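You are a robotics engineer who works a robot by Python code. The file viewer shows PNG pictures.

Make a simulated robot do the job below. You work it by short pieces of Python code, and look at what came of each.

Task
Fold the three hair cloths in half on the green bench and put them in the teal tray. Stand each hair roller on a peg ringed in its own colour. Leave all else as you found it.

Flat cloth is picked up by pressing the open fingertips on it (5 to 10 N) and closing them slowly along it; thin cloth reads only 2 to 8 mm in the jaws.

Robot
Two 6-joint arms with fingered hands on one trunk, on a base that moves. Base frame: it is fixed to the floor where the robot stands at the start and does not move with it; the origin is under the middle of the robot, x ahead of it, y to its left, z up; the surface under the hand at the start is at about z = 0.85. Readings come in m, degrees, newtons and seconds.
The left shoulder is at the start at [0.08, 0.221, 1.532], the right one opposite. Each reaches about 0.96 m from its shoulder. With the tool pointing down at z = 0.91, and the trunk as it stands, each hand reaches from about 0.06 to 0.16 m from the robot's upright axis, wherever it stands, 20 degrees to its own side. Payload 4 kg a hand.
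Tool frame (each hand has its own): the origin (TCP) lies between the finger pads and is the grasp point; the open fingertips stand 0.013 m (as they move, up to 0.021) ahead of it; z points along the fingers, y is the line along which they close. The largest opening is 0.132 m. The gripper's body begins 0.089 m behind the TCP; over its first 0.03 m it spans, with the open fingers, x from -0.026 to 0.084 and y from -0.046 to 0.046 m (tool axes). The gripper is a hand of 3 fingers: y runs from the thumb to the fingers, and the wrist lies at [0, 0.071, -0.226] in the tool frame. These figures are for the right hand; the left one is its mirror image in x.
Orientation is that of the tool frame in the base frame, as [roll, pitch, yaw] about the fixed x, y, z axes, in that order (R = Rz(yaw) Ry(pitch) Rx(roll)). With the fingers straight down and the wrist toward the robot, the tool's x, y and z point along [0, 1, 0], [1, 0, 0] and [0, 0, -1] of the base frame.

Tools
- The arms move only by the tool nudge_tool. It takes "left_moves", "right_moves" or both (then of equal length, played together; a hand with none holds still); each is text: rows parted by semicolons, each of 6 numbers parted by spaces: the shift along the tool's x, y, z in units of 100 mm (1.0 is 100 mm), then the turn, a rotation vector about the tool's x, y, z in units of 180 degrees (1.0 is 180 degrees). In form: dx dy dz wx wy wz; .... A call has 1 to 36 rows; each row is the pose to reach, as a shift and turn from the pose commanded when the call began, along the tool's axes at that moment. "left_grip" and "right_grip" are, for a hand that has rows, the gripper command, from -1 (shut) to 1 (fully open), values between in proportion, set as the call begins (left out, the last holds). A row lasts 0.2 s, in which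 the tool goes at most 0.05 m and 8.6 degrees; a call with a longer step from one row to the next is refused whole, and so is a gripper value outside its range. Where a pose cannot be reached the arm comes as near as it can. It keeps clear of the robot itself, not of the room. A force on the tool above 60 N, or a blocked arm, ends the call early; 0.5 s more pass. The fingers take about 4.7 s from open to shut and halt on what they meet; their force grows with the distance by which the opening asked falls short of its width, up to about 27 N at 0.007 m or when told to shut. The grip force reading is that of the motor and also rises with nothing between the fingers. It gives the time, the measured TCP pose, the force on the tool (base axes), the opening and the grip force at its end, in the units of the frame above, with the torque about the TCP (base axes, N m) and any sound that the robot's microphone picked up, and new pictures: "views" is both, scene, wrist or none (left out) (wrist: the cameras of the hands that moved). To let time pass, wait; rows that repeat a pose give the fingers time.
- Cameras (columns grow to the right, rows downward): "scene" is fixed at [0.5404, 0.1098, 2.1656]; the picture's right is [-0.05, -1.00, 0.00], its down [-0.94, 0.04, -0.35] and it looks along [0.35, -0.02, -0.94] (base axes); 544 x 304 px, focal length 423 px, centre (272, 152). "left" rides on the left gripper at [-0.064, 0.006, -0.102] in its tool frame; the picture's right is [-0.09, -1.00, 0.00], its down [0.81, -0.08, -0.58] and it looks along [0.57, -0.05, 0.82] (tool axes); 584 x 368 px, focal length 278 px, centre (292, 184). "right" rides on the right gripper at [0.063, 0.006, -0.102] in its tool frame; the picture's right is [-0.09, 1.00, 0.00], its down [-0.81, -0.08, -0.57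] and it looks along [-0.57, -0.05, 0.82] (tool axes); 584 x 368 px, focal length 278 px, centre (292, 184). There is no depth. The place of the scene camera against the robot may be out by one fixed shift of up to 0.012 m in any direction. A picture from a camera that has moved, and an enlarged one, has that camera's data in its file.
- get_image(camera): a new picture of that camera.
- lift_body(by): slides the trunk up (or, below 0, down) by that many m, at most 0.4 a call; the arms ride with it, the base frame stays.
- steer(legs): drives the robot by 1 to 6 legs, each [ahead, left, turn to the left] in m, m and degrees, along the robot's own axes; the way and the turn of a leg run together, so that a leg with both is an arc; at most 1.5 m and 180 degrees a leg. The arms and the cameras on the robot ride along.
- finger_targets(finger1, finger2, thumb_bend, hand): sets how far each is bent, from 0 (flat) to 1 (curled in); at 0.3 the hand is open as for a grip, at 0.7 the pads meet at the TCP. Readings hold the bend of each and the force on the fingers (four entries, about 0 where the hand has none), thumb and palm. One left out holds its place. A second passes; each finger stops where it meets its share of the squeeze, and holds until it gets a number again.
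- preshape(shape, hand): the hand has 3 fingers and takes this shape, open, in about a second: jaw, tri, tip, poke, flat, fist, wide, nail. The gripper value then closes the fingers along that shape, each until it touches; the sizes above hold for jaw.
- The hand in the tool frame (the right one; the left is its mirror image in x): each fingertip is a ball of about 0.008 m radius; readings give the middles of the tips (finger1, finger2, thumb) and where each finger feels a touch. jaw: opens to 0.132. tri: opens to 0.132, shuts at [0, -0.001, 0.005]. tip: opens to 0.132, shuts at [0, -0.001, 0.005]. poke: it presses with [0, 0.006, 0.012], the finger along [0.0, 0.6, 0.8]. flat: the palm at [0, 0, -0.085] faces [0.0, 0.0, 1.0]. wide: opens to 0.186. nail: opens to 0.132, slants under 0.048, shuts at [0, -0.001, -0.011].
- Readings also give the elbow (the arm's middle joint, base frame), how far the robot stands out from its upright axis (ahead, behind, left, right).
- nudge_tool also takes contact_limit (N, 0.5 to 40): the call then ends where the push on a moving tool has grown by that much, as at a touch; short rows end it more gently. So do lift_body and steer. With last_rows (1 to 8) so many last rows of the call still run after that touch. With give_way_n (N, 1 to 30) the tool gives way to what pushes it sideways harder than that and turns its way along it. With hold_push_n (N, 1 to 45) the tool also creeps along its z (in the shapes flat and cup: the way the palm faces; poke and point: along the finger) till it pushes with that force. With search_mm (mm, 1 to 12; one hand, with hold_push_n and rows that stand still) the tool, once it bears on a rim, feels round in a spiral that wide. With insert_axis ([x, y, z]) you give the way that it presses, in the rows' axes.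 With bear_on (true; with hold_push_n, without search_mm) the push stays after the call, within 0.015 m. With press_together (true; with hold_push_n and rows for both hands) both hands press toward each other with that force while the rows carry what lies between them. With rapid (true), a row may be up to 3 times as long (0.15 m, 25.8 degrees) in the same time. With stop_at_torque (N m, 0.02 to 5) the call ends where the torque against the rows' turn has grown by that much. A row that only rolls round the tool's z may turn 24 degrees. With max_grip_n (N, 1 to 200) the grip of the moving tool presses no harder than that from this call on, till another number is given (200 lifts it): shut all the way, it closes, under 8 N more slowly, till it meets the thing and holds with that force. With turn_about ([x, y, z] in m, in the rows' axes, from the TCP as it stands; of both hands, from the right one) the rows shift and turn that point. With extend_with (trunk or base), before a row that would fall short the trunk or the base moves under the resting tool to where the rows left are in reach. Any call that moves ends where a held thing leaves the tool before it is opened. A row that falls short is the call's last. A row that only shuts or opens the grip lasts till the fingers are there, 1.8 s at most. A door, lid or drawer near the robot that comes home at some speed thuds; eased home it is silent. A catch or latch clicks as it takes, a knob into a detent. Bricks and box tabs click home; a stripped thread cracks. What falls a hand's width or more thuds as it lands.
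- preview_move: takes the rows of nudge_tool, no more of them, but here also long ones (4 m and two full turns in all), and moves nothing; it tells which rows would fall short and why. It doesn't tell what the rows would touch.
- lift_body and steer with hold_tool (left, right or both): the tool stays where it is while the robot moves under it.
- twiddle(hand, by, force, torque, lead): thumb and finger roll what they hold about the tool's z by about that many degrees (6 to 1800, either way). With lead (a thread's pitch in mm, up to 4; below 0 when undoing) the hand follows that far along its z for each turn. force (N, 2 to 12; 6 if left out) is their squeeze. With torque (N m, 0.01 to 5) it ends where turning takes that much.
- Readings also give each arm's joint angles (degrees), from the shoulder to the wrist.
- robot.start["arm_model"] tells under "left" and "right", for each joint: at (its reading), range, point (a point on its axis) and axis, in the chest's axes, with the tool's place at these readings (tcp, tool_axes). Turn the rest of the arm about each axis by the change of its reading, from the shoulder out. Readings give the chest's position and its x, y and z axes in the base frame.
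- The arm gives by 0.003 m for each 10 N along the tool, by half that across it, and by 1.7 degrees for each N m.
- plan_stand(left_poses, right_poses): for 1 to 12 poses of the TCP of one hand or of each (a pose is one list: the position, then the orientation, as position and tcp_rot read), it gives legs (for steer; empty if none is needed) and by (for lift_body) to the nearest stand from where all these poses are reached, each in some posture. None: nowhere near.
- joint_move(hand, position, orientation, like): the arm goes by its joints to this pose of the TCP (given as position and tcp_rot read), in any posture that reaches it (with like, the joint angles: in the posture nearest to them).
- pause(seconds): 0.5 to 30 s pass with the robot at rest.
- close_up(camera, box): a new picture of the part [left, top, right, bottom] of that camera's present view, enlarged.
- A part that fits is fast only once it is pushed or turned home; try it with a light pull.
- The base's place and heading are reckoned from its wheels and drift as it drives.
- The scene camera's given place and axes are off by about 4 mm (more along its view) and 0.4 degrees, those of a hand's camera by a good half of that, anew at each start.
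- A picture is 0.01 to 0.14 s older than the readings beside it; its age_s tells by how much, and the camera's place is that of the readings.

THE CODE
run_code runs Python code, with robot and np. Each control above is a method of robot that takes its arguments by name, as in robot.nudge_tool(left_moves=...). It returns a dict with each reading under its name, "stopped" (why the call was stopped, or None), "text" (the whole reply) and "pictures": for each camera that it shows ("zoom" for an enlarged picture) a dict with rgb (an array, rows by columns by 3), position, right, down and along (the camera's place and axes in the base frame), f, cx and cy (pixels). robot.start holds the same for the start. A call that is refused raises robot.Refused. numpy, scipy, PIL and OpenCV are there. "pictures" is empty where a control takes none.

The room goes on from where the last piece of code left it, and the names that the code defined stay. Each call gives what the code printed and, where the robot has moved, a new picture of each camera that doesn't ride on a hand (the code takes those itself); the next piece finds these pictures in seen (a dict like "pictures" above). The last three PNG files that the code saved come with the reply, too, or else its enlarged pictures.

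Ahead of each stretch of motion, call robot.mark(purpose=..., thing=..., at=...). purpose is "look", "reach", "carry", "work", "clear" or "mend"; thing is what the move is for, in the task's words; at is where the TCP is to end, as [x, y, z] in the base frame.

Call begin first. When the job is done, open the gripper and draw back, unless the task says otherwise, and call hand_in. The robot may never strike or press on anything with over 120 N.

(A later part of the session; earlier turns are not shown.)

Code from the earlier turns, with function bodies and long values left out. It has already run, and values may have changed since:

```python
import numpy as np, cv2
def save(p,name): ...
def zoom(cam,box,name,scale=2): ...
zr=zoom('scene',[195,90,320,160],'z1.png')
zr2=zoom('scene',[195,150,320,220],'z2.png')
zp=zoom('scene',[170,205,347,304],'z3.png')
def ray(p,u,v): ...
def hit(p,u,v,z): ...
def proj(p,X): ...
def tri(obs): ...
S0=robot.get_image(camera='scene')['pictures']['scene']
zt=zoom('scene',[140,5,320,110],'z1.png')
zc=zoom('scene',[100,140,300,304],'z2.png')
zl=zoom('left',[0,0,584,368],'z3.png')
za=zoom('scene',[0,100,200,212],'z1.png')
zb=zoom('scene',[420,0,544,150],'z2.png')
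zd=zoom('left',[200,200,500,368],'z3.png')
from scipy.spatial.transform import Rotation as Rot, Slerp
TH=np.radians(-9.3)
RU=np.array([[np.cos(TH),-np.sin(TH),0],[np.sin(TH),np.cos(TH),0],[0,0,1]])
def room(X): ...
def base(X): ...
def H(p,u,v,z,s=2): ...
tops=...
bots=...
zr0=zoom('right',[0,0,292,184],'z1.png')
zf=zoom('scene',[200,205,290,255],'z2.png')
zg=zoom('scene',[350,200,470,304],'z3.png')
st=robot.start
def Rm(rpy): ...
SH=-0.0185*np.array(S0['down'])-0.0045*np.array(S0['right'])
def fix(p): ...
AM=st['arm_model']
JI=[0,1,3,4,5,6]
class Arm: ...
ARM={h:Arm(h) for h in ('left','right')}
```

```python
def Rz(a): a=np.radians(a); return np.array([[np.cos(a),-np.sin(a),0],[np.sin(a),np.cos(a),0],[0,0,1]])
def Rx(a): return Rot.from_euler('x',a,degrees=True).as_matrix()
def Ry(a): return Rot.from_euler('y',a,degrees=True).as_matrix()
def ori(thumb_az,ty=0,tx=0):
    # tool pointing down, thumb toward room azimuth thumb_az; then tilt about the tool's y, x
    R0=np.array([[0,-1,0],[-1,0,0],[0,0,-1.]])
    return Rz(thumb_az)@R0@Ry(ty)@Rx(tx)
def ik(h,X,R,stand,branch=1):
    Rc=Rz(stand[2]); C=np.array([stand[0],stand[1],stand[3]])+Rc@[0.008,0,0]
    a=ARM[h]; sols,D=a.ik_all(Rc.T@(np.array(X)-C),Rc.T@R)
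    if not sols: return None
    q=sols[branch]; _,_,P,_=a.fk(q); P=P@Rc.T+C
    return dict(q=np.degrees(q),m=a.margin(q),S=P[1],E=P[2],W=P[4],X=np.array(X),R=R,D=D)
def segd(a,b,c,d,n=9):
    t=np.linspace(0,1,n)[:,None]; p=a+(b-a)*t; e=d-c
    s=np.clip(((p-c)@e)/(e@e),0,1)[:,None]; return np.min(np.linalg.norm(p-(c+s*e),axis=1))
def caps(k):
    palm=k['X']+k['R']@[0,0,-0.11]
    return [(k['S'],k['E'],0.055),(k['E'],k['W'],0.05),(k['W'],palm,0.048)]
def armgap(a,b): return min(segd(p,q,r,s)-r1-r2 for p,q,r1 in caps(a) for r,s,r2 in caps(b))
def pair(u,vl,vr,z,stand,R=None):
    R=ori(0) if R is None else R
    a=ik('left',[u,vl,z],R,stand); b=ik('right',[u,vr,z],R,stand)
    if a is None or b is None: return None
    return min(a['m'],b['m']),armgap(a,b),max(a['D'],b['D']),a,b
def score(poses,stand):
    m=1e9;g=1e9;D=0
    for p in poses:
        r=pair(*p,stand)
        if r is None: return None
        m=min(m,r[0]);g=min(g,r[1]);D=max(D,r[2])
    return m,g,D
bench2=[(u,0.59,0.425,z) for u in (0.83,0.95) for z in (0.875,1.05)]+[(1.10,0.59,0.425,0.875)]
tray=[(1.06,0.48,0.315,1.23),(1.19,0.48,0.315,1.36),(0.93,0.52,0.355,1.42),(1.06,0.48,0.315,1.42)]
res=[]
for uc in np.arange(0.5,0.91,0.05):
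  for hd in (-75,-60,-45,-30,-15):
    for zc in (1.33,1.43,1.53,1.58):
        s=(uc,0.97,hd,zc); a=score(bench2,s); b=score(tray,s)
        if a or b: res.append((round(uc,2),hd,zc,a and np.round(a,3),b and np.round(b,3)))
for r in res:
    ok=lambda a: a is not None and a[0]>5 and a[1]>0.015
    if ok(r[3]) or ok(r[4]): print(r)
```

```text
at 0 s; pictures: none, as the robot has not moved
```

```python
for s in [(0.7,0.97,-45,1.43),(0.65,0.97,-30,1.53)]:
  print(s)
  for p in bench2+tray:
    r=pair(*p,s)
    print(p, None if r is None else (round(r[0],1),round(r[1],3),round(r[2],3),r[3]['q'].round(),r[4]['q'].round()))
```

```text
(0.7, 0.97, -45, 1.43)
(0.83, 0.59, 0.425, 0.875) (np.float64(7.2), np.float64(-0.026), np.float64(0.601), array([ -63.,   19.,   79.,  -40., -108.,  -81.]), array([ 20.,  -2., 106.,  36., -85., 118.]))
(0.83, 0.59, 0.425, 1.05) (np.float64(-11.9), np.float64(0.009), np.float64(0.526), array([ -63.,   26.,   99.,  -50., -127., -102.]), array([  20.,    8.,  125.,   38., -109.,  136.]))
(0.95, 0.59, 0.425, 0.875) (np.float64(14.8), np.float64(0.008), np.float64(0.582), array([ -49.,   15.,   85.,  -40., -100.,  -93.]), array([  5.,   8.,  94.,  30., -76., 130.]))
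(0.95, 0.59, 0.425, 1.05) (np.float64(-4.8), np.float64(0.027), np.float64(0.504), array([ -49.,   23.,  104.,  -47., -120., -113.]), array([   5.,   17.,  113.,   30., -100.,  144.]))
(1.1, 0.59, 0.425, 0.875) (np.float64(26.6), np.float64(0.031), np.float64(0.633), array([ -31.,   17.,   82.,  -39.,  -88., -106.]), array([ -7.,  25.,  69.,  26., -64., 137.]))
(1.06, 0.48, 0.315, 1.23) (np.float64(-4.1), np.float64(0.034), np.float64(0.593), array([ -38.,   54.,   81.,  -47., -119., -127.]), array([   4.,   53.,   83.,   30., -105.,  147.]))
(1.19, 0.48, 0.315, 1.36) (np.float64(-0.9), np.float64(0.035), np.float64(0.697), array([ -26.,   72.,   66.,  -42., -116., -136.]), array([ -5.,  83.,  42.,  25., -92., 148.]))
(0.93, 0.52, 0.355, 1.42) (np.float64(-21.1), np.float64(0.053), np.float64(0.591), array([ -51.,   72.,   82.,  -67., -136., -142.]), array([  12.,   67.,   99.,   46., -132.,  165.]))
(1.06, 0.48, 0.315, 1.42) (np.float64(-11.6), np.float64(0.042), np.float64(0.631), array([ -38.,   76.,   70.,  -52., -127., -137.]), array([   4.,   76.,   72.,   32., -115.,  154.]))
(0.65, 0.97, -30, 1.53)
(0.83, 0.59, 0.425, 0.875) (np.float64(30.8), np.float64(-0.024), np.float64(0.686), array([-68.,  28.,  48., -40., -84., -75.]), array([ 35.,  -5.,  92.,  38., -72., 108.]))
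(0.83, 0.59, 0.425, 1.05) (np.float64(6.9), np.float64(-0.012), np.float64(0.593), array([ -68.,   26.,   82.,  -42., -108.,  -96.]), array([ 35.,  -2., 119.,  36., -96., 126.]))
(0.95, 0.59, 0.425, 0.875) (np.float64(38.6), np.float64(0.011), np.float64(0.684), array([-55.,  28.,  49., -41., -76., -85.]), array([ 19.,   5.,  81.,  33., -62., 121.]))
(0.95, 0.59, 0.425, 1.05) (np.float64(14.8), np.float64(0.015), np.float64(0.59), array([ -55.,   25.,   82.,  -40., -100., -105.]), array([ 19.,   7., 108.,  29., -87., 137.]))
(1.1, 0.59, 0.425, 0.875) (np.float64(29.6), np.float64(0.037), np.float64(0.711), array([-40.,  37.,  32., -43., -61., -92.]), array([  7.,  25.,  53.,  31., -49., 129.]))
(1.06, 0.48, 0.315, 1.23) (np.float64(15.2), np.float64(0.028), np.float64(0.664), array([ -46.,   56.,   58.,  -39., -100., -116.]), array([ 18.,  41.,  87.,  29., -98., 144.]))
(1.19, 0.48, 0.315, 1.36) (np.float64(21.1), np.float64(0.036), np.float64(0.704), array([ -36.,   77.,   37.,  -36.,  -94., -123.]), array([ 10.,  67.,  58.,  24., -92., 149.]))
(0.93, 0.52, 0.355, 1.42) (np.float64(-14.0), np.float64(0.049), np.float64(0.612), array([ -57.,   64.,   76.,  -51., -125., -129.]), array([  27.,   52.,  111.,   44., -129.,  161.]))
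(1.06, 0.48, 0.315, 1.42) (np.float64(1.4), np.float64(0.042), np.float64(0.669), array([ -46.,   73.,   56.,  -42., -111., -126.]), array([  18.,   61.,   85.,   31., -114.,  153.]))
at 0 s; pictures: none, as the robot has not moved
```

```python
print(ori(0,0,25)[:,2])
T=lambda t: ori(0,0,t)
def score2(poses,stand):
    m=1e9;g=1e9;D=0
    for p in poses:
        r=pair(p[0],p[1],p[2],p[3],stand,T(p[4]))
        if r is None: return None
        m=min(m,r[0]);g=min(g,r[1]);D=max(D,r[2])
    return np.array([m,g,D])
bench2=[(0.83,0.595,0.42,0.875,0),(0.83,0.595,0.42,1.03,10),(0.93,0.595,0.42,0.875,0),(1.10,0.595,0.42,0.875,0)]
tray=[(1.19,0.485,0.31,1.225,25),(1.07,0.485,0.31,1.36,30),(0.95,0.52,0.345,1.42,35),(1.06,0.485,0.31,1.42,35),(0.93,0.56,0.385,1.2,25)]
res=[]
for uc in np.arange(0.5,0.76,0.05):
 for vc in (0.97,1.02):
  for hd in (-65,-55,-45,-35,-25):
    best=[]
    for zc in (1.33,1.38,1.43,1.48,1.53,1.58):
        s=(uc,vc,hd,zc); a=score2(bench2,s); b=score2(tray,s)
        best.append((zc,a,b))
    ok=lambda a: a is not None and a[0]>5 and a[1]>0.0 and a[2]<0.705
    A=[(z,a.round(3)) for z,a,b in best if ok(a)];B=[(z,b.round(3)) for z,a,b in best if ok(b)]
    if A and B: print(round(uc,2),vc,hd,'bench',A,'tray',B)
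```

```text
[ 0.4226  0.     -0.9063]
at 0 s; pictures: none, as the robot has not moved
```

```python
sets={'purple':[(0.56,0.595,0.42,0.875,0),(0.56,0.595,0.42,1.03,10),(0.66,0.595,0.42,0.875,0)],
'beige':[(0.83,0.595,0.42,0.875,0),(0.83,0.595,0.42,1.03,10),(0.93,0.595,0.42,0.875,0)],
'orange':[(1.10,0.595,0.42,0.875,0),(0.93,0.595,0.42,1.03,10),(0.85,0.595,0.42,0.875,0)],
'tray':[(1.19,0.485,0.31,1.225,25),(1.07,0.485,0.31,1.36,30),(0.95,0.52,0.345,1.42,40),(1.06,0.485,0.31,1.42,35)]}
for n,ps in sets.items():
  print(n)
  for uc in np.arange(0.1,0.8,0.05):
    out=[]
    for vc in (0.9,0.97,1.04):
      if vc<0.95 and uc>0.22: continue
      for hd in (-75,-65,-55,-45,-35,-25):
        for zc in (1.28,1.33,1.38,1.43,1.48,1.53,1.58):
          a=score2(ps,(uc,vc,hd,zc))
          if a is not None: out.append((min(a[0]/500,a[1],0.72-a[2]),vc,hd,zc,a.round(3)))
    out.sort(key=lambda t:-t[0])
    if out and out[0][0]>0: print('  ',round(uc,2),[(o[1:]) for o in out[:3]])
```

```text
purple
   0.1 [(0.9, -25, 1.43, array([19.692,  0.051,  0.658])), (0.9, -25, 1.48, array([23.194,  0.05 ,  0.685])), (0.9, -35, 1.43, array([17.641,  0.053,  0.688]))]
   0.15 [(0.9, -25, 1.48, array([21.402,  0.045,  0.663])), (0.9, -35, 1.48, array([18.383,  0.048,  0.676])), (0.9, -25, 1.43, array([16.356,  0.045,  0.635]))]
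   0.2 [(0.9, -35, 1.53, array([18.85 ,  0.039,  0.671])), (0.9, -25, 1.48, array([16.923,  0.038,  0.644])), (0.9, -25, 1.53, array([22.019,  0.033,  0.675]))]
   0.25 [(0.97, -35, 1.48, array([11.766,  0.02 ,  0.651])), (0.97, -45, 1.53, array([13.24 ,  0.02 ,  0.699])), (0.97, -45, 1.48, array([8.438, 0.025, 0.67 ]))]
   0.3 [(0.97, -55, 1.53, array([5.813, 0.013, 0.7  ])), (0.97, -45, 1.53, array([8.864, 0.01 , 0.669])), (0.97, -45, 1.48, array([4.181, 0.015, 0.638]))]
   0.35 [(0.97, -55, 1.53, array([1.395, 0.002, 0.671])), (0.97, -45, 1.48, array([0.177, 0.002, 0.611])), (0.97, -55, 1.58, array([ 6.38 , -0.002,  0.704]))]
beige
   0.3 [(0.97, -25, 1.28, array([16.088,  0.049,  0.691])), (0.97, -25, 1.33, array([18.765,  0.048,  0.706])), (0.97, -35, 1.28, array([12.467,  0.05 ,  0.72 ]))]
   0.35 [(0.97, -25, 1.33, array([16.364,  0.044,  0.679])), (0.97, -25, 1.28, array([12.449,  0.046,  0.664])), (0.97, -35, 1.33, array([12.371,  0.046,  0.693]))]
   0.4 [(0.97, -25, 1.38, array([16.375,  0.036,  0.675])), (0.97, -35, 1.43, array([17.182,  0.039,  0.694])), (1.04, -35, 1.33, array([12.615,  0.03 ,  0.69 ]))]
   0.45 [(0.97, -35, 1.48, array([17.696,  0.032,  0.684])), (0.97, -25, 1.43, array([16.685,  0.027,  0.678])), (0.97, -35, 1.43, array([12.977,  0.033,  0.657]))]
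   0.5 [(0.97, -35, 1.48, array([13.435,  0.024,  0.656])), (0.97, -45, 1.48, array([10.186,  0.028,  0.683])), (0.97, -35, 1.53, array([18.313,  0.019,  0.686]))]
   0.55 [(0.97, -45, 1.53, array([10.587,  0.014,  0.681])), (0.97, -35, 1.48, array([9.312, 0.013, 0.645])), (0.97, -45, 1.48, array([5.86 , 0.019, 0.65 ]))]
   0.6 [(0.97, -55, 1.53, array([3.115, 0.007, 0.683])), (0.97, -45, 1.48, array([1.74 , 0.008, 0.62 ])), (0.97, -55, 1.58, array([8.102, 0.003, 0.715]))]
orange
   0.45 [(0.97, -25, 1.28, array([12.449,  0.041,  0.703])), (0.97, -25, 1.33, array([16.364,  0.036,  0.717]))]
   0.5 [(0.97, -25, 1.33, array([12.189,  0.029,  0.69 ])), (0.97, -25, 1.28, array([8.402, 0.036, 0.675])), (0.97, -25, 1.38, array([16.375,  0.024,  0.708]))]
   0.55 [(0.97, -35, 1.38, array([8.572, 0.021, 0.687])), (0.97, -25, 1.33, array([8.257, 0.021, 0.665])), (0.97, -25, 1.38, array([12.286,  0.014,  0.684]))]
   0.6 [(0.97, -45, 1.43, array([5.622, 0.013, 0.707])), (0.97, -35, 1.38, array([4.666, 0.011, 0.649])), (1.04, -25, 1.28, array([6.209, 0.009, 0.688]))]
   0.65 [(0.97, -45, 1.43, array([1.486, 0.   , 0.67 ])), (0.97, -45, 1.48, array([ 5.86 , -0.001,  0.696])), (0.97, -25, 1.33, array([ 0.989, -0.001,  0.624]))]
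tray
   0.55 [(0.97, -35, 1.48, array([12.24 ,  0.038,  0.696])), (0.97, -35, 1.43, array([8.372, 0.039, 0.692])), (0.97, -35, 1.53, array([16.779,  0.037,  0.704]))]
   0.6 [(0.97, -35, 1.58, array([15.214,  0.032,  0.687])), (0.97, -35, 1.53, array([14.808,  0.034,  0.675])), (0.97, -45, 1.48, array([12.906,  0.035,  0.696]))]
   0.65 [(0.97, -35, 1.58, array([11.566,  0.028,  0.671])), (0.97, -35, 1.53, array([11.427,  0.031,  0.659])), (0.97, -45, 1.48, array([9.903, 0.033, 0.659]))]
   0.7 [(1.04, -35, 1.43, array([9.063, 0.024, 0.703])), (0.97, -35, 1.48, array([7.615, 0.017, 0.639])), (1.04, -45, 1.33, array([7.456, 0.028, 0.695]))]
   0.75 [(1.04, -35, 1.43, array([5.709, 0.018, 0.705])), (1.04, -35, 1.48, array([5.715, 0.01 , 0.699])), (1.04, -45, 1.33, array([4.126, 0.03 , 0.7  ]))]
at 0 s; pictures: none, as the robot has not moved
```

```python
from scipy.interpolate import PchipInterpolator
LAST=dict(robot.start)
OFF=dict(R=RU.copy(),t=np.zeros(3))   # room -> reported base frame
def base(X): return OFF['R']@np.asarray(X,float)+OFF['t']
def room(X): return OFF['R'].T@(np.asarray(X,float)-OFF['t'])
def pose(h): return room(LAST[h+'_position']),OFF['R'].T@Rm(LAST[h+'_tcp_rot'])
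def stand_now():
    x,y,hd=LAST['robot x, y, heading']; c=room([x,y,0]); 
    return (c[0],c[1],hd-np.degrees(np.arctan2(OFF['R'][1,0],OFF['R'][0,0])),LAST['chest position'][2])
def upd(r,show=True):
    LAST.update({k:v for k,v in r.items() if k!='pictures'})
    if show:
        print('t',r.get('time_s'),'stopped:',r.get('stopped'),'stand',np.round(stand_now(),3))
        for h in ('left','right'):
            if h+'_position' in r: print(' ',h,pose(h)[0],'F',r[h+'_force'],'w',r[h+'_width'],'gf',r[h+'_grip_force'],'ff',r.get(h+'_finger forces'))
        for k in r:
            if 'sound' in k or 'heard' in k: print(k,r[k])
    return r
def rows_of(h,poses):
    P0,R0=pose(h); out=[]
    for P,R in poses:
        d=R0.T@(np.asarray(P)-P0)*10; w=Rot.from_matrix(R0.T@R).as_rotvec()/np.pi
        out.append(' '.join('%.5f'%x for x in (*d,*w)))
    return '; '.join(out)
def resample(dense,step=0.042,astep=7.5,ease=True,nmin=2):
    # dense: {hand:[(P,R),...]} equal lengths -> rows with eased ends
    n=len(next(iter(dense.values()))); ds=np.zeros(n-1)
    for L in dense.values():
        P=np.array([p for p,_ in L]); Rr=Rot.from_matrix(np.array([r for _,r in L]))
        ds=np.maximum(ds,np.maximum(np.linalg.norm(np.diff(P,axis=0),axis=1)/step,np.degrees((Rr[:-1].inv()*Rr[1:]).magnitude())/astep))
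    s=np.r_[0,np.cumsum(ds+1e-9)]; S=s[-1]
    N=max(nmin,int(np.ceil(S+(1.3 if ease else 0))))
    w=np.ones(N)
    if ease and N>=3:
        w[0]=0.55;w[-1]=0.4
        if N>=6: w[-2]=0.8
    ts=np.cumsum(w)/w.sum()*S; ts[-1]=S
    out={}
    for h,L in dense.items():
        P=np.array([p for p,_ in L]); sl=Slerp(s,Rot.from_matrix(np.array([r for _,r in L])))
        out[h]=[(np.array([np.interp(t,s,P[:,i]) for i in range(3)]),sl(min(t,S)).as_matrix()) for t in ts]
    return out
def densify(way,start=None):
    # way: {hand:[(P,R or None),...]} smooth curve through the points from the present pose
    full={}
    for h,L in way.items():
        cur=[pose(h) if start is None else start[h]]
        for P,R in L: cur.append((np.asarray(P,float),cur[-1][1] if R is None else R))
        full[h]=cur
    n=len(next(iter(full.values()))); ds=np.zeros(n-1)
    for L in full.values():
        ds=np.maximum(ds,[max(np.linalg.norm(L[i+1][0]-L[i][0]),Rot.from_matrix(L[i][1].T@L[i+1][1]).magnitude()*0.3,1e-4) for i in range(n-1)])
    s=np.r_[0,np.cumsum(ds)]; t=np.linspace(0,s[-1],160); out={}
    for h,L in full.items():
        P=PchipInterpolator(s,np.array([p for p,_ in L]))(t); Rr=Slerp(s,Rot.from_matrix(np.array([r for _,r in L])))(t).as_matrix()
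        out[h]=list(zip(P,Rr))
    return out
def check(rows,stand=None,verbose=False):
    stand=stand or stand_now(); n=len(next(iter(rows.values()))); m=1e9;g=1e9;D=0;prev={};dq=0
    for i in range(n):
        ks={h:ik(h,*(rows[h][i] if h in rows else pose(h)),stand) for h in ('left','right')}
        if any(ks[h] is None for h in rows): print('row',i,'out of reach'); continue
        for h in rows:
            k=ks[h]; m=min(m,k['m']);D=max(D,k['D'])
            if h in prev: dq=max(dq,np.abs(k['q']-prev[h]).max())
            prev[h]=k['q']
        gi=armgap(ks['left'],ks['right']) if ks['left'] and ks['right'] else 9; g=min(g,gi)
        if verbose: print(i,[(h[0],ks[h]['X'].round(3),ks[h]['q'].round()) for h in rows],round(gi,3))
    print('rows',n,'limit margin %.1f gap %.3f reach %.3f max dq %.0f'%(m,g,D,dq))
def preview(rows): 
    r=robot.preview_move(**{h+'_moves':rows_of(h,L) for h,L in rows.items()}); print(r['text'][:900]); return r
def gv(w): return float(np.clip(2*w/0.132-1,-1,1))
def run(rows,grip=None,show=True,**kw):
    a={h+'_moves':rows_of(h,L) for h,L in rows.items()}
    for h,w in (grip or {}).items(): a[h+'_grip']=gv(w)
    return upd(robot.nudge_tool(**a,**kw),show)
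def mark(purpose,thing,X): robot.mark(purpose=purpose,thing=thing,at=[float(round(x,4)) for x in base(X)])
def fk_room(h,q,stand):
    Rc=Rz(stand[2]); C=np.array([stand[0],stand[1],stand[3]])+Rc@[0.008,0,0]
    X,R,_,_=ARM[h].fk(np.radians(q)); return Rc@X+C,Rc@R
S1=(0.23,0.96,-38,1.45); S2=(0.57,0.97,-38,1.45)
for n,ps in sets.items():
    for zc in (1.41,1.45,1.49): print(n,zc,score2(ps,(*(S1 if n=='purple' else S2)[:3],zc)))
s0=stand_now(); print(s0)
goal={'left':ik('left',[0.53,0.62,1.02],T(10),S1),'right':ik('right',[0.53,0.40,1.02],T(10),S1)}
dense={}
for h in goal:
    q0=np.array(LAST[h+'_joint angles'])[JI]; q1=goal[h]['q']; print(h,q0,q1)
    L=[fk_room(h,q0+(q1-q0)*t,s0) for t in np.linspace(0,1,100)]
    e=pose(h)[0]-L[0][0]
    dense[h]=[(P+e*(1-t)+[0,0,0.04*np.sin(np.pi*t)],R) for (P,R),t in zip(L,np.linspace(0,1,100))]
rows0=resample(dense); check(rows0,verbose=True); preview(rows0)
```

```text
purple 1.41 [5.6607 0.0284 0.6171]
purple 1.45 [9.193  0.0275 0.6381]
purple 1.49 [12.9299  0.0264  0.6609]
beige 1.41 [0.6647 0.0124 0.5936]
beige 1.45 [3.9656 0.0105 0.6154]
beige 1.49 [7.5236 0.0107 0.639 ]
orange 1.41 [8.5351 0.0169 0.6953]
orange 1.45 [12.1378  0.0153  0.714 ]
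orange 1.49 None
tray 1.41 [7.0142 0.0394 0.6874]
tray 1.45 [9.8659 0.0379 0.6892]
tray 1.49 [13.1735  0.0366  0.6933]
(np.float64(-0.004286790889944287), np.float64(0.0014259817200408505), np.float64(9.100000000000001), 1.5314)
left [   0.    36.6   56.8    0.  -104.6    0. ] [ -53.1638   16.4495  101.4566  -53.6534 -108.4796 -111.5049]
right [  -1.5   50.8   25.4    1.1 -116.     1.6] [ 13.9433  11.1787 108.8526  37.2116 -85.1848 136.9312]
0 [('l', array([0.685, 0.322, 1.006]), array([  -1.,   37.,   56.,   -1., -104.,   -3.])), ('r', array([ 0.682, -0.101,  0.978]), array([  -1.,   53.,   21.,    2., -112.,    5.]))] 0.317
1 [('l', array([0.686, 0.297, 1.015]), array([  -4.,   36.,   60.,   -4., -105.,   -8.])), ('r', array([ 0.692, -0.109,  0.983]), array([  -0.,   49.,   30.,    4., -113.,   11.]))] 0.3
2 [('l', array([0.686, 0.271, 1.024]), array([  -6.,   35.,   63.,   -6., -106.,  -13.])), ('r', array([ 0.701, -0.118,  0.989]), array([   0.,   46.,   36.,    5., -114.,   18.]))] 0.283
3 [('l', array([0.684, 0.246, 1.033]), array([  -9.,   34.,   66.,   -9., -107.,  -19.])), ('r', array([ 0.709, -0.127,  0.995]), array([   1.,   44.,   42.,    7., -113.,   24.]))] 0.266
4 [('l', array([0.68 , 0.221, 1.042]), array([ -11.,   33.,   68.,  -11., -108.,  -24.])), ('r', array([ 0.714, -0.136,  1.002]), array([   2.,   42.,   46.,    9., -113.,   31.]))] 0.249
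5 [('l', array([0.674, 0.196, 1.05 ]), array([ -14.,   32.,   71.,  -14., -109.,  -30.])), ('r', array([ 0.718, -0.145,  1.01 ]), array([   2.,   41.,   51.,   11., -112.,   37.]))] 0.232
6 [('l', array([0.666, 0.173, 1.057]), array([ -16.,   31.,   74.,  -17., -110.,  -35.])), ('r', array([ 0.72 , -0.153,  1.017]), array([   3.,   39.,   55.,   12., -111.,   44.]))] 0.216
7 [('l', array([0.657, 0.15 , 1.064]), array([ -19.,   31.,   76.,  -19., -110.,  -41.])), ('r', array([ 0.72 , -0.161,  1.025]), array([   4.,   37.,   60.,   14., -110.,   51.]))] 0.2
8 [('l', array([0.646, 0.128, 1.07 ]), array([ -21.,   30.,   78.,  -22., -111.,  -47.])), ('r', array([ 0.718, -0.169,  1.032]), array([   5.,   35.,   64.,   16., -109.,   57.]))] 0.185
9 [('l', array([0.634, 0.108, 1.075]), array([ -24.,   29.,   81.,  -25., -111.,  -52.])), ('r', array([ 0.715, -0.175,  1.038]), array([   5.,   34.,   68.,   18., -108.,   64.]))] 0.17
10 [('l', array([0.621, 0.089, 1.079]), array([ -26.,   28.,   83.,  -27., -111.,  -58.])), ('r', array([ 0.71 , -0.181,  1.045]), array([   6.,   32.,   72.,   19., -106.,   71.]))] 0.156
11 [('l', array([0.606, 0.072, 1.083]), array([ -29.,   27.,   85.,  -30., -111.,  -64.])), ('r', array([ 0.704, -0.185,  1.05 ]), array([   7.,   30.,   75.,   21., -104.,   77.]))] 0.143
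12 [('l', array([0.591, 0.057, 1.086]), array([ -31.,   26.,   87.,  -33., -111.,  -69.])), ('r', array([ 0.697, -0.188,  1.055]), array([   8.,   28.,   79.,   23., -103.,   84.]))] 0.13
13 [('l', array([0.575, 0.043, 1.089]), array([ -34.,   25.,   89.,  -35., -111.,  -75.])), ('r', array([ 0.688, -0.19 ,  1.06 ]), array([   8.,   27.,   83.,   25., -101.,   91.]))] 0.118
14 [('l', array([0.558, 0.031, 1.091]), array([ -37.,   24.,   91.,  -38., -111.,  -80.])), ('r', array([ 0.679, -0.19 ,  1.065]), array([  9.,  25.,  86.,  26., -99.,  97.]))] 0.106
15 [('l', array([0.541, 0.02 , 1.092]), array([ -39.,   23.,   93.,  -41., -110.,  -85.])), ('r', array([ 0.669, -0.189,  1.069]), array([ 10.,  23.,  90.,  28., -97., 104.]))] 0.096
16 [('l', array([0.524, 0.011, 1.093]), array([ -42.,   22.,   94.,  -43., -110.,  -91.])), ('r', array([ 0.659, -0.186,  1.074]), array([ 11.,  21.,  94.,  30., -95., 110.]))] 0.086
17 [('l', array([0.506, 0.004, 1.095]), array([ -44.,   21.,   96.,  -46., -110.,  -96.])), ('r', array([ 0.648, -0.182,  1.079]), array([ 11.,  19.,  97.,  31., -93., 117.]))] 0.077
18 [('l', array([ 0.488, -0.002,  1.096]), array([ -47.,   19.,   98.,  -48., -109., -101.])), ('r', array([ 0.637, -0.176,  1.084]), array([ 12.,  16., 101.,  33., -90., 123.]))] 0.069
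19 [('l', array([ 0.471, -0.006,  1.098]), array([ -50.,   18.,   99.,  -51., -109., -106.])), ('r', array([ 0.625, -0.169,  1.091]), array([ 13.,  14., 104.,  35., -88., 129.]))] 0.061
20 [('l', array([ 0.456, -0.009,  1.1  ]), array([ -52.,   17.,  101.,  -53., -109., -110.])), ('r', array([ 0.615, -0.163,  1.098]), array([ 14.,  12., 107.,  36., -86., 134.]))] 0.056
21 [('l', array([ 0.449, -0.01 ,  1.101]), array([ -53.,   16.,  101.,  -54., -108., -111.])), ('r', array([ 0.61 , -0.16 ,  1.101]), array([ 14.,  11., 109.,  37., -85., 137.]))] 0.053
rows 22 limit margin 1.3 gap 0.053 reach 0.719 max dq 9
right hand would fall short: row 2 (row 2: joint 5 at its end (1 is at the shoulder); short by 0.007 m and 4.0 degrees; another posture of the arm reaches the last pose; with extend_with the robot looks for a place from which the rows are in reach)
left fingertips at the last pose, as now bent (base frame): [[0.376, -0.117, 1.084], [0.391, -0.136, 1.084], [0.499, -0.037, 1.111]]
right fingertips at the last pose, as now bent (base frame): [[0.523, -0.31, 1.085], [0.509, -0.291, 1.085], [0.632, -0.211, 1.112]]
at 0 s; pictures: scene
```

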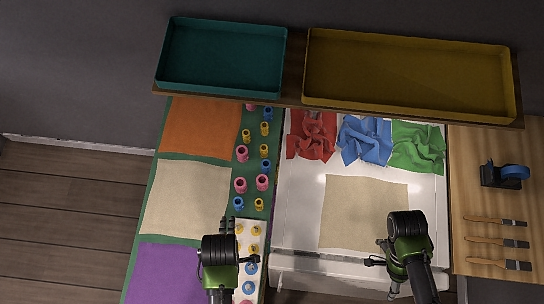

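```python
dense={}
ts=np.linspace(0,1,100)
for h in goal:
    q0=np.array(LAST[h+'_joint angles'])[JI]; q1=goal[h]['q']
    L=[]
    for t in ts:
        q=q0+(q1-q0)*t
        if h=='right': q[4]=q0[4]+(q1[4]-q0[4])*(1-(1-t)**3)
        L.append(fk_room(h,q,s0))
    e=pose(h)[0]-L[0][0]
    dense[h]=[(P+e*(1-t)+[0,0,0.02*np.sin(np.pi*t)],R) for (P,R),t in zip(L,ts)]
rows0=resample(dense); check(rows0); r=preview(rows0)
if 'fall short' not in r['text'] or 'none' in r['text'][:60].lower():
    mark('reach','hair cloths',rows0['left'][-1][0])
    r=run(rows0,grip={'left':0.05,'right':0.05},views='wrist')
    print(r['text'])
    L1=r['pictures']['left'];R1=r['pictures']['right'];save(L1,'l.png');save(R1,'r.png')
```

```text
rows 23 limit margin 5.6 gap 0.053 reach 0.720 max dq 8
every row is in reach
left fingertips at the last pose, as now bent (base frame): [[0.376, -0.117, 1.084], [0.391, -0.136, 1.084], [0.499, -0.037, 1.111]]
right fingertips at the last pose, as now bent (base frame): [[0.523, -0.31, 1.085], [0.509, -0.291, 1.085], [0.632, -0.211, 1.112]]
t 6.0 stopped: None stand [-0.004  0.001  9.1    1.531]
  left [ 0.4482 -0.0101  1.1012] F [2.9, -0.1, 0.1] w 0.0492 gf 0.1 ff [0.0, 0.1, 0.0, 0.1, 0.0, 0.1]
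  right [ 0.6071 -0.1603  1.1032] F [0.8, 0.3, 0.4] w 0.0507 gf 0.0 ff [0.0, 0.0, 0.1, 0.1, 0.0, 0.0]
time_s: 6.0
left_position: [0.4407, -0.0824, 1.1012]
left_tcp_rot: [-169.9, 0.0, -52.2]
left_force: [2.9, -0.1, 0.1]
left_moment: [0.0, 0.42, 0.04]
left_width: 0.0492
left_grip_force: 0.1
left_shape: jaw
left_bend: [0.55, 0.55, 0.55]
left_finger forces: [0.0, 0.1, 0.0, 0.1, 0.0, 0.1]
left_fingertips: [[-0.0122, 0.0333, 0.006], [0.0117, 0.0326, 0.0058], [-0.0004, -0.0336, 0.0031]]
left_joint angles: [-53.6, 16.0, 0.0, 102.6, -54.2, -108.8, -111.8]
left_elbow: [0.163, 0.108, 1.1819]
right_position: [0.5732, -0.2563, 1.1032]
right_tcp_rot: [-170.0, -0.2, -52.1]
right_force: [0.8, 0.3, 0.4]
right_moment: [-0.05, 0.14, 0.02]
right_width: 0.0507
right_grip_force: 0.0
right_shape: jaw
right_bend: [0.55, 0.55, 0.54]
right_finger forces: [0.0, 0.0, 0.1, 0.1, 0.0, 0.0]
right_fingertips: [[0.0122, 0.0329, 0.0045], [-0.0123, 0.033, 0.0044], [-0.0003, -0.0344, 0.0044]]
right_joint angles: [14.0, 10.3, 0.0, 111.0, 37.0, -85.7, 137.4]
right_elbow: [0.181, -0.246, 1.169]
left joints allow a turn about the tool's z of: [70.0, -10.0]
right joints allow a turn about the tool's z of: [30.0, -50.0]
trunk travel left (down, up): [-0.784, 0.056]
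robot x, y, heading: [-0.004, 0.0021, -0.2]
stands out: [0.63, 0.29, 0.32, 0.38]
chest position: [0.0032, -0.0015, 1.5314]
chest axes: [[1.0, 0.0, -0.0021], [0.0, 1.0, 0.001], [0.0021, -0.001, 1.0]]
at 6 s; pictures: scene, l.png, r.png
```

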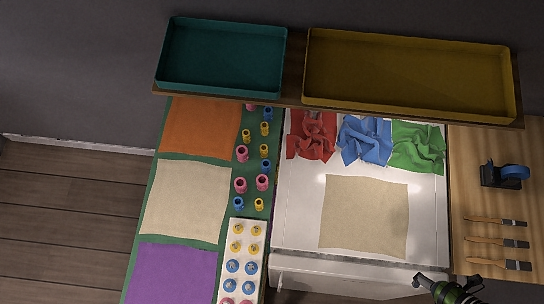

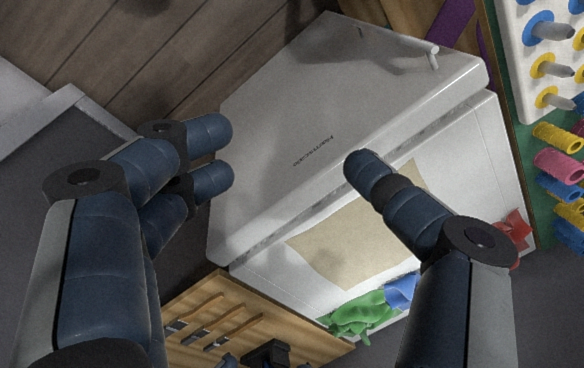

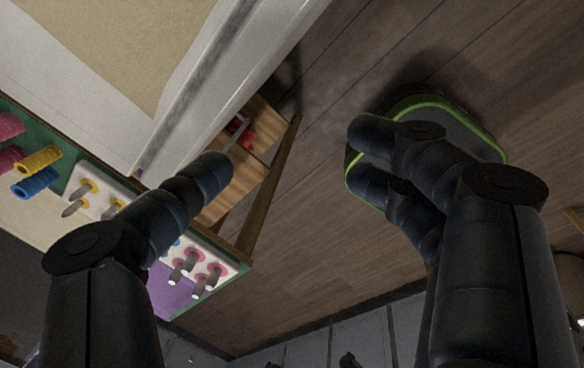

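```python
z1=zoom('right',[0,130,330,338],'z1.png')
z2=zoom('right',[254,160,584,368],'z2.png')
zp2=zoom('scene',[160,200,346,304],'z3.png')
for n,(u,v,z) in dict(cab1=(230,360,0),cab2=(425,281,0),leg=(299,113,0),corner=(252,264,.853),orange=(570,220,0),o2=(570,220,.4)).items(): print(n,H(R1,u,v,z,1))
```

```text
z1.png {'position': array([ 0.5931, -0.319 ,  1.2024]), 'right': array([-0.8307, -0.5291, -0.1735]), 'down': array([-0.5211,  0.6291,  0.5767]), 'along': array([-0.196 ,  0.5695, -0.7983]), 'f': 491.9, 'cx': 516.6, 'cy': 95.5, 'age_s': 0.03} (368, 584, 3)
z2.png {'position': array([ 0.5931, -0.319 ,  1.2024]), 'right': array([-0.8307, -0.5291, -0.1735]), 'down': array([-0.5211,  0.6291,  0.5767]), 'along': array([-0.196 ,  0.5695, -0.7983]), 'f': 491.9, 'cx': 67.4, 'cy': 42.5, 'age_s': 0.03} (368, 584, 3)
z3.png {'position': array([0.5404, 0.1098, 2.1656]), 'right': array([-0.046 , -0.9989,  0.    ]), 'down': array([-0.935,  0.043, -0.352]), 'along': array([ 0.3516, -0.0162, -0.936 ]), 'f': 1237.0, 'cx': 327.5, 'cy': -140.3, 'age_s': 0.033} (304, 544, 3)
cab1 [-0.9225  2.8791  0.    ]
cab2 [-0.8689  0.4945  0.    ]
leg [0.4512 0.2579 0.    ]
corner [0.4315 0.2293 0.853 ]
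orange [-0.8368 -0.2948  0.    ]
o2 [-0.3466 -0.2695  0.4   ]
at 6 s; pictures: z1.png, z2.png, z3.png
```

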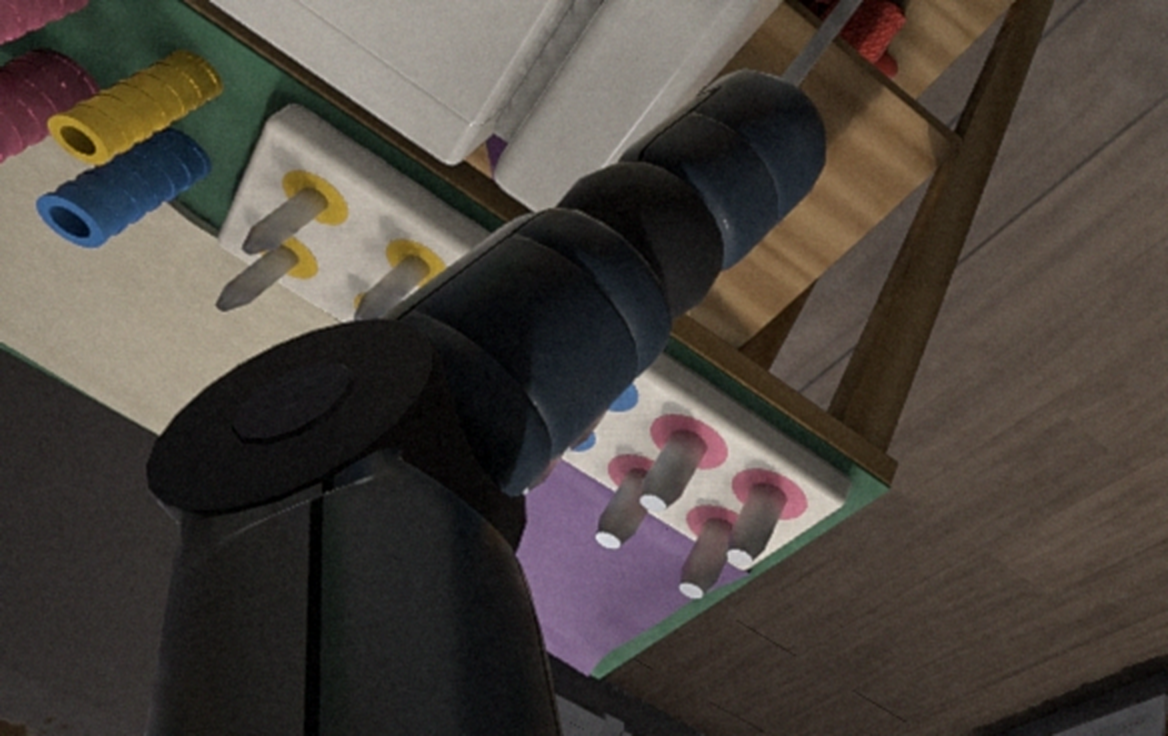

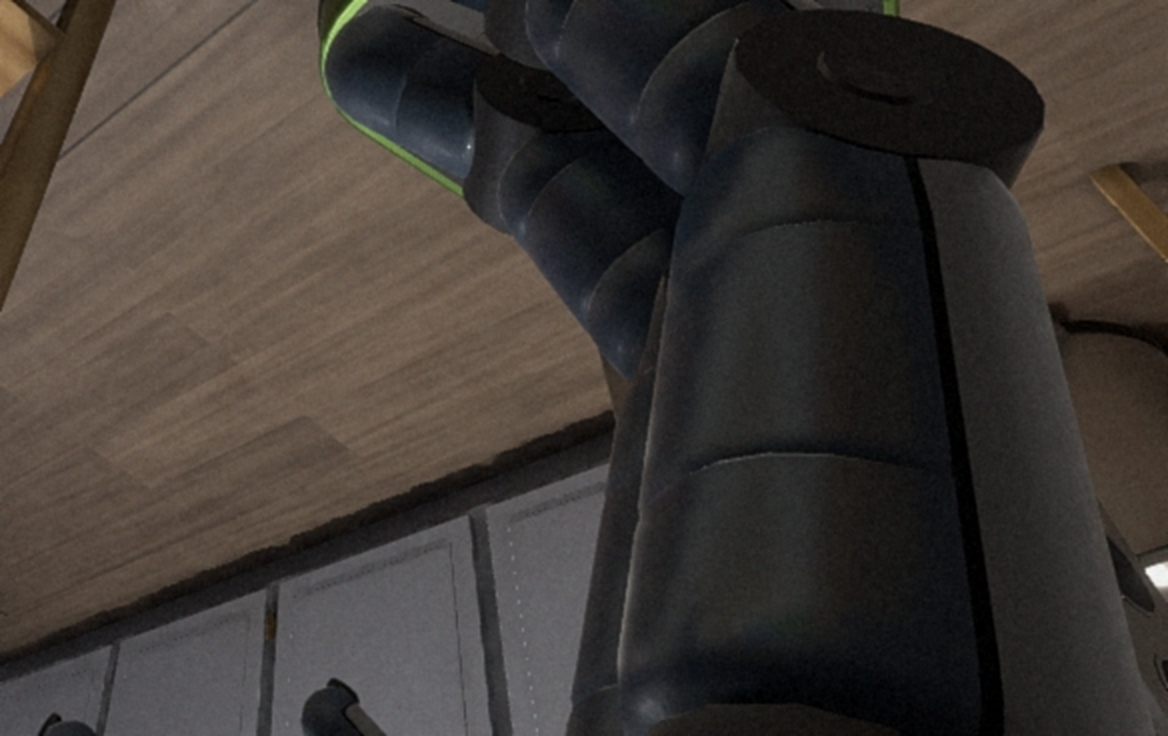

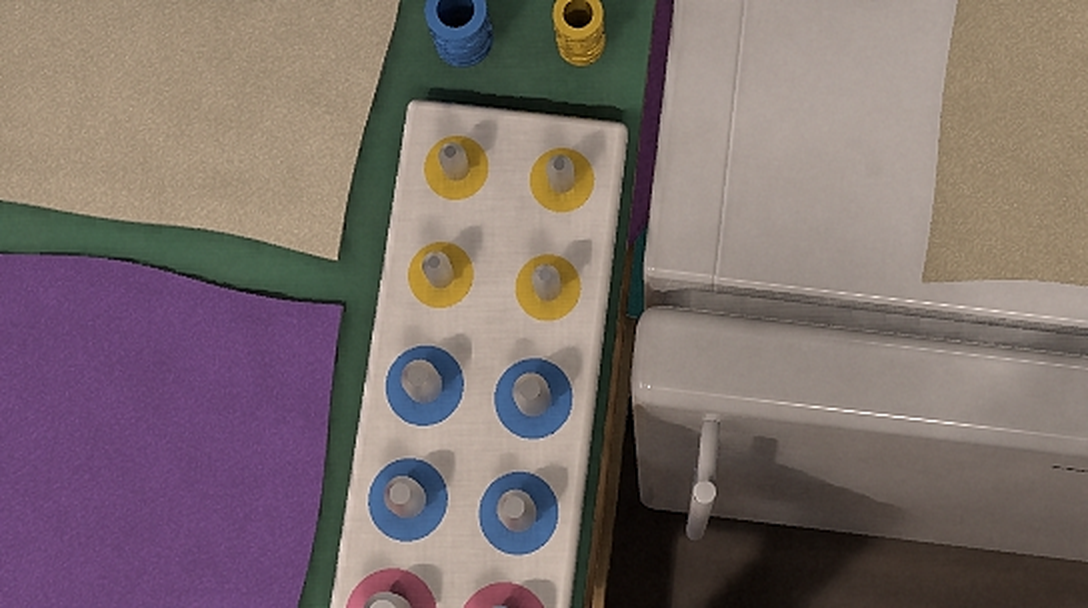

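```python
from scipy.optimize import least_squares
obs=[]
for k,uv in dict(a0=(578,117),a1=(694,168),a2=(835,224),a3=(991,293)).items(): obs.append((zl,k,0,uv))
for k,uv in dict(a0=(523,133),a1=(657,196),a2=(813,265),a3=(997,346),b1=(719,8),b2=(923,72)).items(): obs.append((zl,k,1,uv))
for k,uv in dict(b0=(315,196),b4=(688,441),b5=(769,493)).items(): obs.append((z1,k,0,uv))
for k,uv in dict(b4=(654,502),a4=(608,539),b5=(741,558),a5=(691,590),b0=(247,252),a0=(222,307)).items(): obs.append((z1,k,1,uv))
for k,uv in dict(a0=(456,167),b0=(561,179),a1=(440,273),b1=(547,286),a2=(424,385),b2=(533,397),a3=(408,499),b3=(518,512)).items(): obs.append((zp2,k,0,uv))
for k,uv in dict(a0=(449,151),b0=(558,163),a1=(431,264),b1=(543,276),a2=(414,380),b2=(528,393),a3=(398,500),b3=(514,512)).items(): obs.append((zp2,k,1,uv))
def pegpt(x,k,top):
    u0,v0,an,p,zr_,zt_=x[:6]
    l=np.array([-int(k[1])*p,-(k[0]=='b')*p,0]); return Rz(an)@l+[u0,v0,zt_ if top else zr_]
def camfix(p,dt,dr):
    q=dict(p); Rr=Rot.from_rotvec(dr).as_matrix(); q['position']=np.array(p['position'])+dt
    for k in ('right','down','along'): q[k]=Rr@np.array(p[k])
    return q
def res(x):
    r=[]
    for p,k,top,uv in obs:
        i=0 if p is zp2 else (1 if p is zl else 2)
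        q=camfix(p,x[6+6*i:9+6*i],x[9+6*i:12+6*i])
        r+=list((proj(q,base(pegpt(x,k,top)))*2-uv)/1.5)
    q=camfix(zf,x[6:9],x[9:12])
    r+=list((proj(q,[0.7956,0.2096,1.0319])*2-(392,168))/5)+list((proj(q,[0.7961,0.2335,1.0316])*2-(290,172))/5)
    q=camfix(zg,x[6:9],x[9:12]); r+=list((proj(q,[0.5757,-0.2047,0.9721])*2-(428,575))/4)
    r+=list(x[6:9]/0.009)+list(x[9:12]/0.007)+list(x[12:15]/0.002)+list(x[15:18]/0.004)+list(x[18:21]/0.002)+list(x[21:24]/0.004)
    return np.array(r)
sol=least_squares(res,np.r_[0.76,0.335,0,0.056,0.874,0.92,np.zeros(18)]); PX=sol.x; print(PX,np.abs(sol.fun).max(),np.sqrt((sol.fun**2).mean()))
def fix(p): return camfix(p,PX[6:9],PX[9:12])
def HS(p,u,v,z,s=2): return H(fix(p),u,v,z,s)
print('bench z: beige corners',[room(tri([(fix(a),b[0]/2,b[1]/2),(zl,c[0]/2,c[1]/2)])[0]) for a,b,c in [(zp2,(337,260),(662,273)),(zp2,(343,305),(707,287)),(zc,(318,347),(553,551)),(zc,(318,377),(581,560)),(zc,(662,102),(290,94))]])
print('B3 top',room(tri([(fix(zr2),373/2,447/2),(zl,372/2,87/2),(z1,70/2,219/2)])[0]),'P3 top',room(tri([(fix(zr2),392/2,284/2),(zl,268/2,43/2)])[0]),'Y4',room(tri([(fix(zr2),555/2,453/2),(z1,77/2,139/2)])[0]))
print('wall',HS(za,65,220,0),HS(za,836,304,0))
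for z in (1.18,1.2,1.22): print('shelf',HS(zt,930,157,z),HS(zt,88,497,z))
```

```text
[ 0.755   0.3343  0.1307  0.0561  0.8722  0.9143  0.0182  0.0003  0.0011  0.003   0.0006  0.0007 -0.0037  0.0009  0.0005  0.0053 -0.0001  0.0019 -0.0013
 -0.0011 -0.0005 -0.0015  0.001   0.0031] 2.5845757218438243 0.8761260608004119
Traceback (most recent call last):
  File "code15", line 31, in <module>
    print('bench z: beige corners',[room(tri([(fix(a),b[0]/2,b[1]/2),(zl,c[0]/2,c[1]/2)])[0]) for a,b,c in [(zp2,(337,260),(662,273)),(zp2,(343,305),(707,287)),(zc,(318,347),(553,551)),(zc,(318,377),(581,560)),(zc,(662,102),(290,94))]])
                                               ~~~^^^
  File "code15", line 29, in fix
    def fix(p): return camfix(p,PX[6:9],PX[9:12])
                       ~~~~~~^^^^^^^^^^^^^^^^^^^^
  File "code15", line 14, in camfix
    q=dict(p); Rr=Rot.from_rotvec(dr).as_matrix(); q['position']=np.array(p['position'])+dt
TypeError: 'float' object is not iterable
at 6 s; pictures: none, as the robot has not moved
```

```python
Zc=robot.close_up(camera='scene',box=[100,140,300,304])['pictures']['zoom']
print('corners',[room(tri([(fix(a),b[0]/2,b[1]/2),(zl,c[0]/2,c[1]/2)])[0]) for a,b,c in [(zp2,(337,260),(662,273)),(zp2,(343,305),(707,287)),(Zc,(318,347),(553,551)),(Zc,(318,377),(581,560)),(Zc,(662,102),(290,94))]])
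print('B3 top',room(tri([(fix(zr2),373/2,447/2),(zl,372/2,87/2),(z1,70/2,219/2)])[0]),'P3 top',room(tri([(fix(zr2),392/2,284/2),(zl,268/2,43/2)])[0]),'Y4',room(tri([(fix(zr2),555/2,453/2),(z1,77/2,139/2)])[0]))
print('wall',HS(za,65,220,0),HS(za,836,304,0))
for z in (1.18,1.2,1.22): print('shelf',HS(zt,930,157,z),HS(zt,88,497,z))
print('bench left',HS(Zc,247,607,.85), 'near end', H(z1,592,678,.85),H(z1,890,486,.85))
```

```text
corners [array([0.7044, 0.3901, 0.8526]), array([0.6809, 0.3827, 0.8595]), array([0.7079, 0.6365, 0.856 ]), array([0.6852, 0.6323, 0.8518]), array([0.9509, 0.3852, 0.8589])]
B3 top [0.8309 0.3404 0.9141] P3 top [0.8881 0.3417 0.9157] Y4 [0.8358 0.2778 0.9146]
wall [1.241  1.7378 0.    ] [1.2424 0.9366 0.    ]
shelf [1.263  0.2184 1.18  ] [1.035  0.5812 1.18  ]
shelf [1.2482 0.218  1.2   ] [1.0248 0.5734 1.2   ]
shelf [1.2334 0.2176 1.22  ] [1.0147 0.5657 1.22  ]
bench left [0.5001 0.648  0.85  ] near end [0.4254 0.6643 0.85  ] [0.4235 0.2431 0.85  ]
at 6 s; pictures: 027_zoom.png
```

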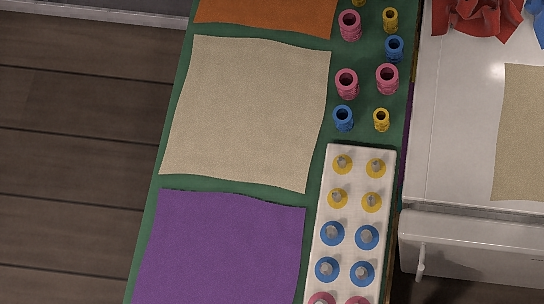

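```python
def leg(s_from,s_to):
    th=np.radians(s_to[2]-s_from[2]); d=(Rz(s_from[2]).T@[s_to[0]-s_from[0],s_to[1]-s_from[1],0])[:2]
    V=np.eye(2) if abs(th)<1e-6 else np.array([[np.sin(th),-(1-np.cos(th))],[1-np.cos(th),np.sin(th)]])/th
    a=np.linalg.solve(V,d); return [float(a[0]),float(a[1]),float(np.degrees(th))]
lg=leg(stand_now(),S1); print(lg)
mark('reach','purple hair cloth',[0.53,0.62,1.02])
r=upd(robot.steer(legs=[lg]))
if not r['stopped']:
    r=upd(robot.lift_body(by=-0.07))
L2=robot.get_image(camera='left')['pictures']['left'];R2=robot.get_image(camera='right')['pictures']['right']
L2z=zoom('left',[0,0,584,368],'l.png');R2z=zoom('right',[0,0,584,368],'r.png')
```

```text
[-0.01267642434333249, 1.0150533622632731, -47.1]
t 11.5 stopped: None stand [  0.229   0.948 -39.6     1.531]
  left [0.5175 0.6043 1.1012] F [2.0, -2.0, 0.3] w 0.0492 gf 0.1 ff [0.0, 0.1, 0.1, 0.1, 0.0, 0.0]
  right [0.5095 0.3858 1.1024] F [-0.6, -0.3, 0.3] w 0.0507 gf 0.1 ff [0.1, 0.0, 0.0, 0.1, 0.1, 0.1]
t 13.0 stopped: None stand [  0.229   0.948 -39.6     1.462]
  left [0.5185 0.6054 1.032 ] F [2.0, -2.1, 1.1] w 0.0492 gf 0.1 ff [0.1, 0.0, 0.0, 0.1, 0.1, 0.1]
  right [0.5104 0.3871 1.0332] F [0.6, -0.2, 0.7] w 0.0507 gf 0.1 ff [0.1, 0.0, 0.0, 0.1, 0.1, 0.1]
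l.png {'position': array([0.5979, 0.5801, 1.1317]), 'right': array([ 0.9803, -0.0945,  0.1735]), 'down': array([-0.1793, -0.7945,  0.5802]), 'along': array([ 0.083 , -0.5998, -0.7958]), 'f': 278.0, 'cx': 292.0, 'cy': 184.0, 'age_s': 0.036} (368, 584, 3)
r.png {'position': array([0.531 , 0.2434, 1.132 ]), 'right': array([-0.9449,  0.2769, -0.1745]), 'down': array([0.1291, 0.8051, 0.5787]), 'along': array([ 0.3008,  0.5243, -0.7966]), 'f': 278.0, 'cx': 292.0, 'cy': 184.0, 'age_s': 0.042} (368, 584, 3)
at 13 s; pictures: scene, l.png, r.png
```

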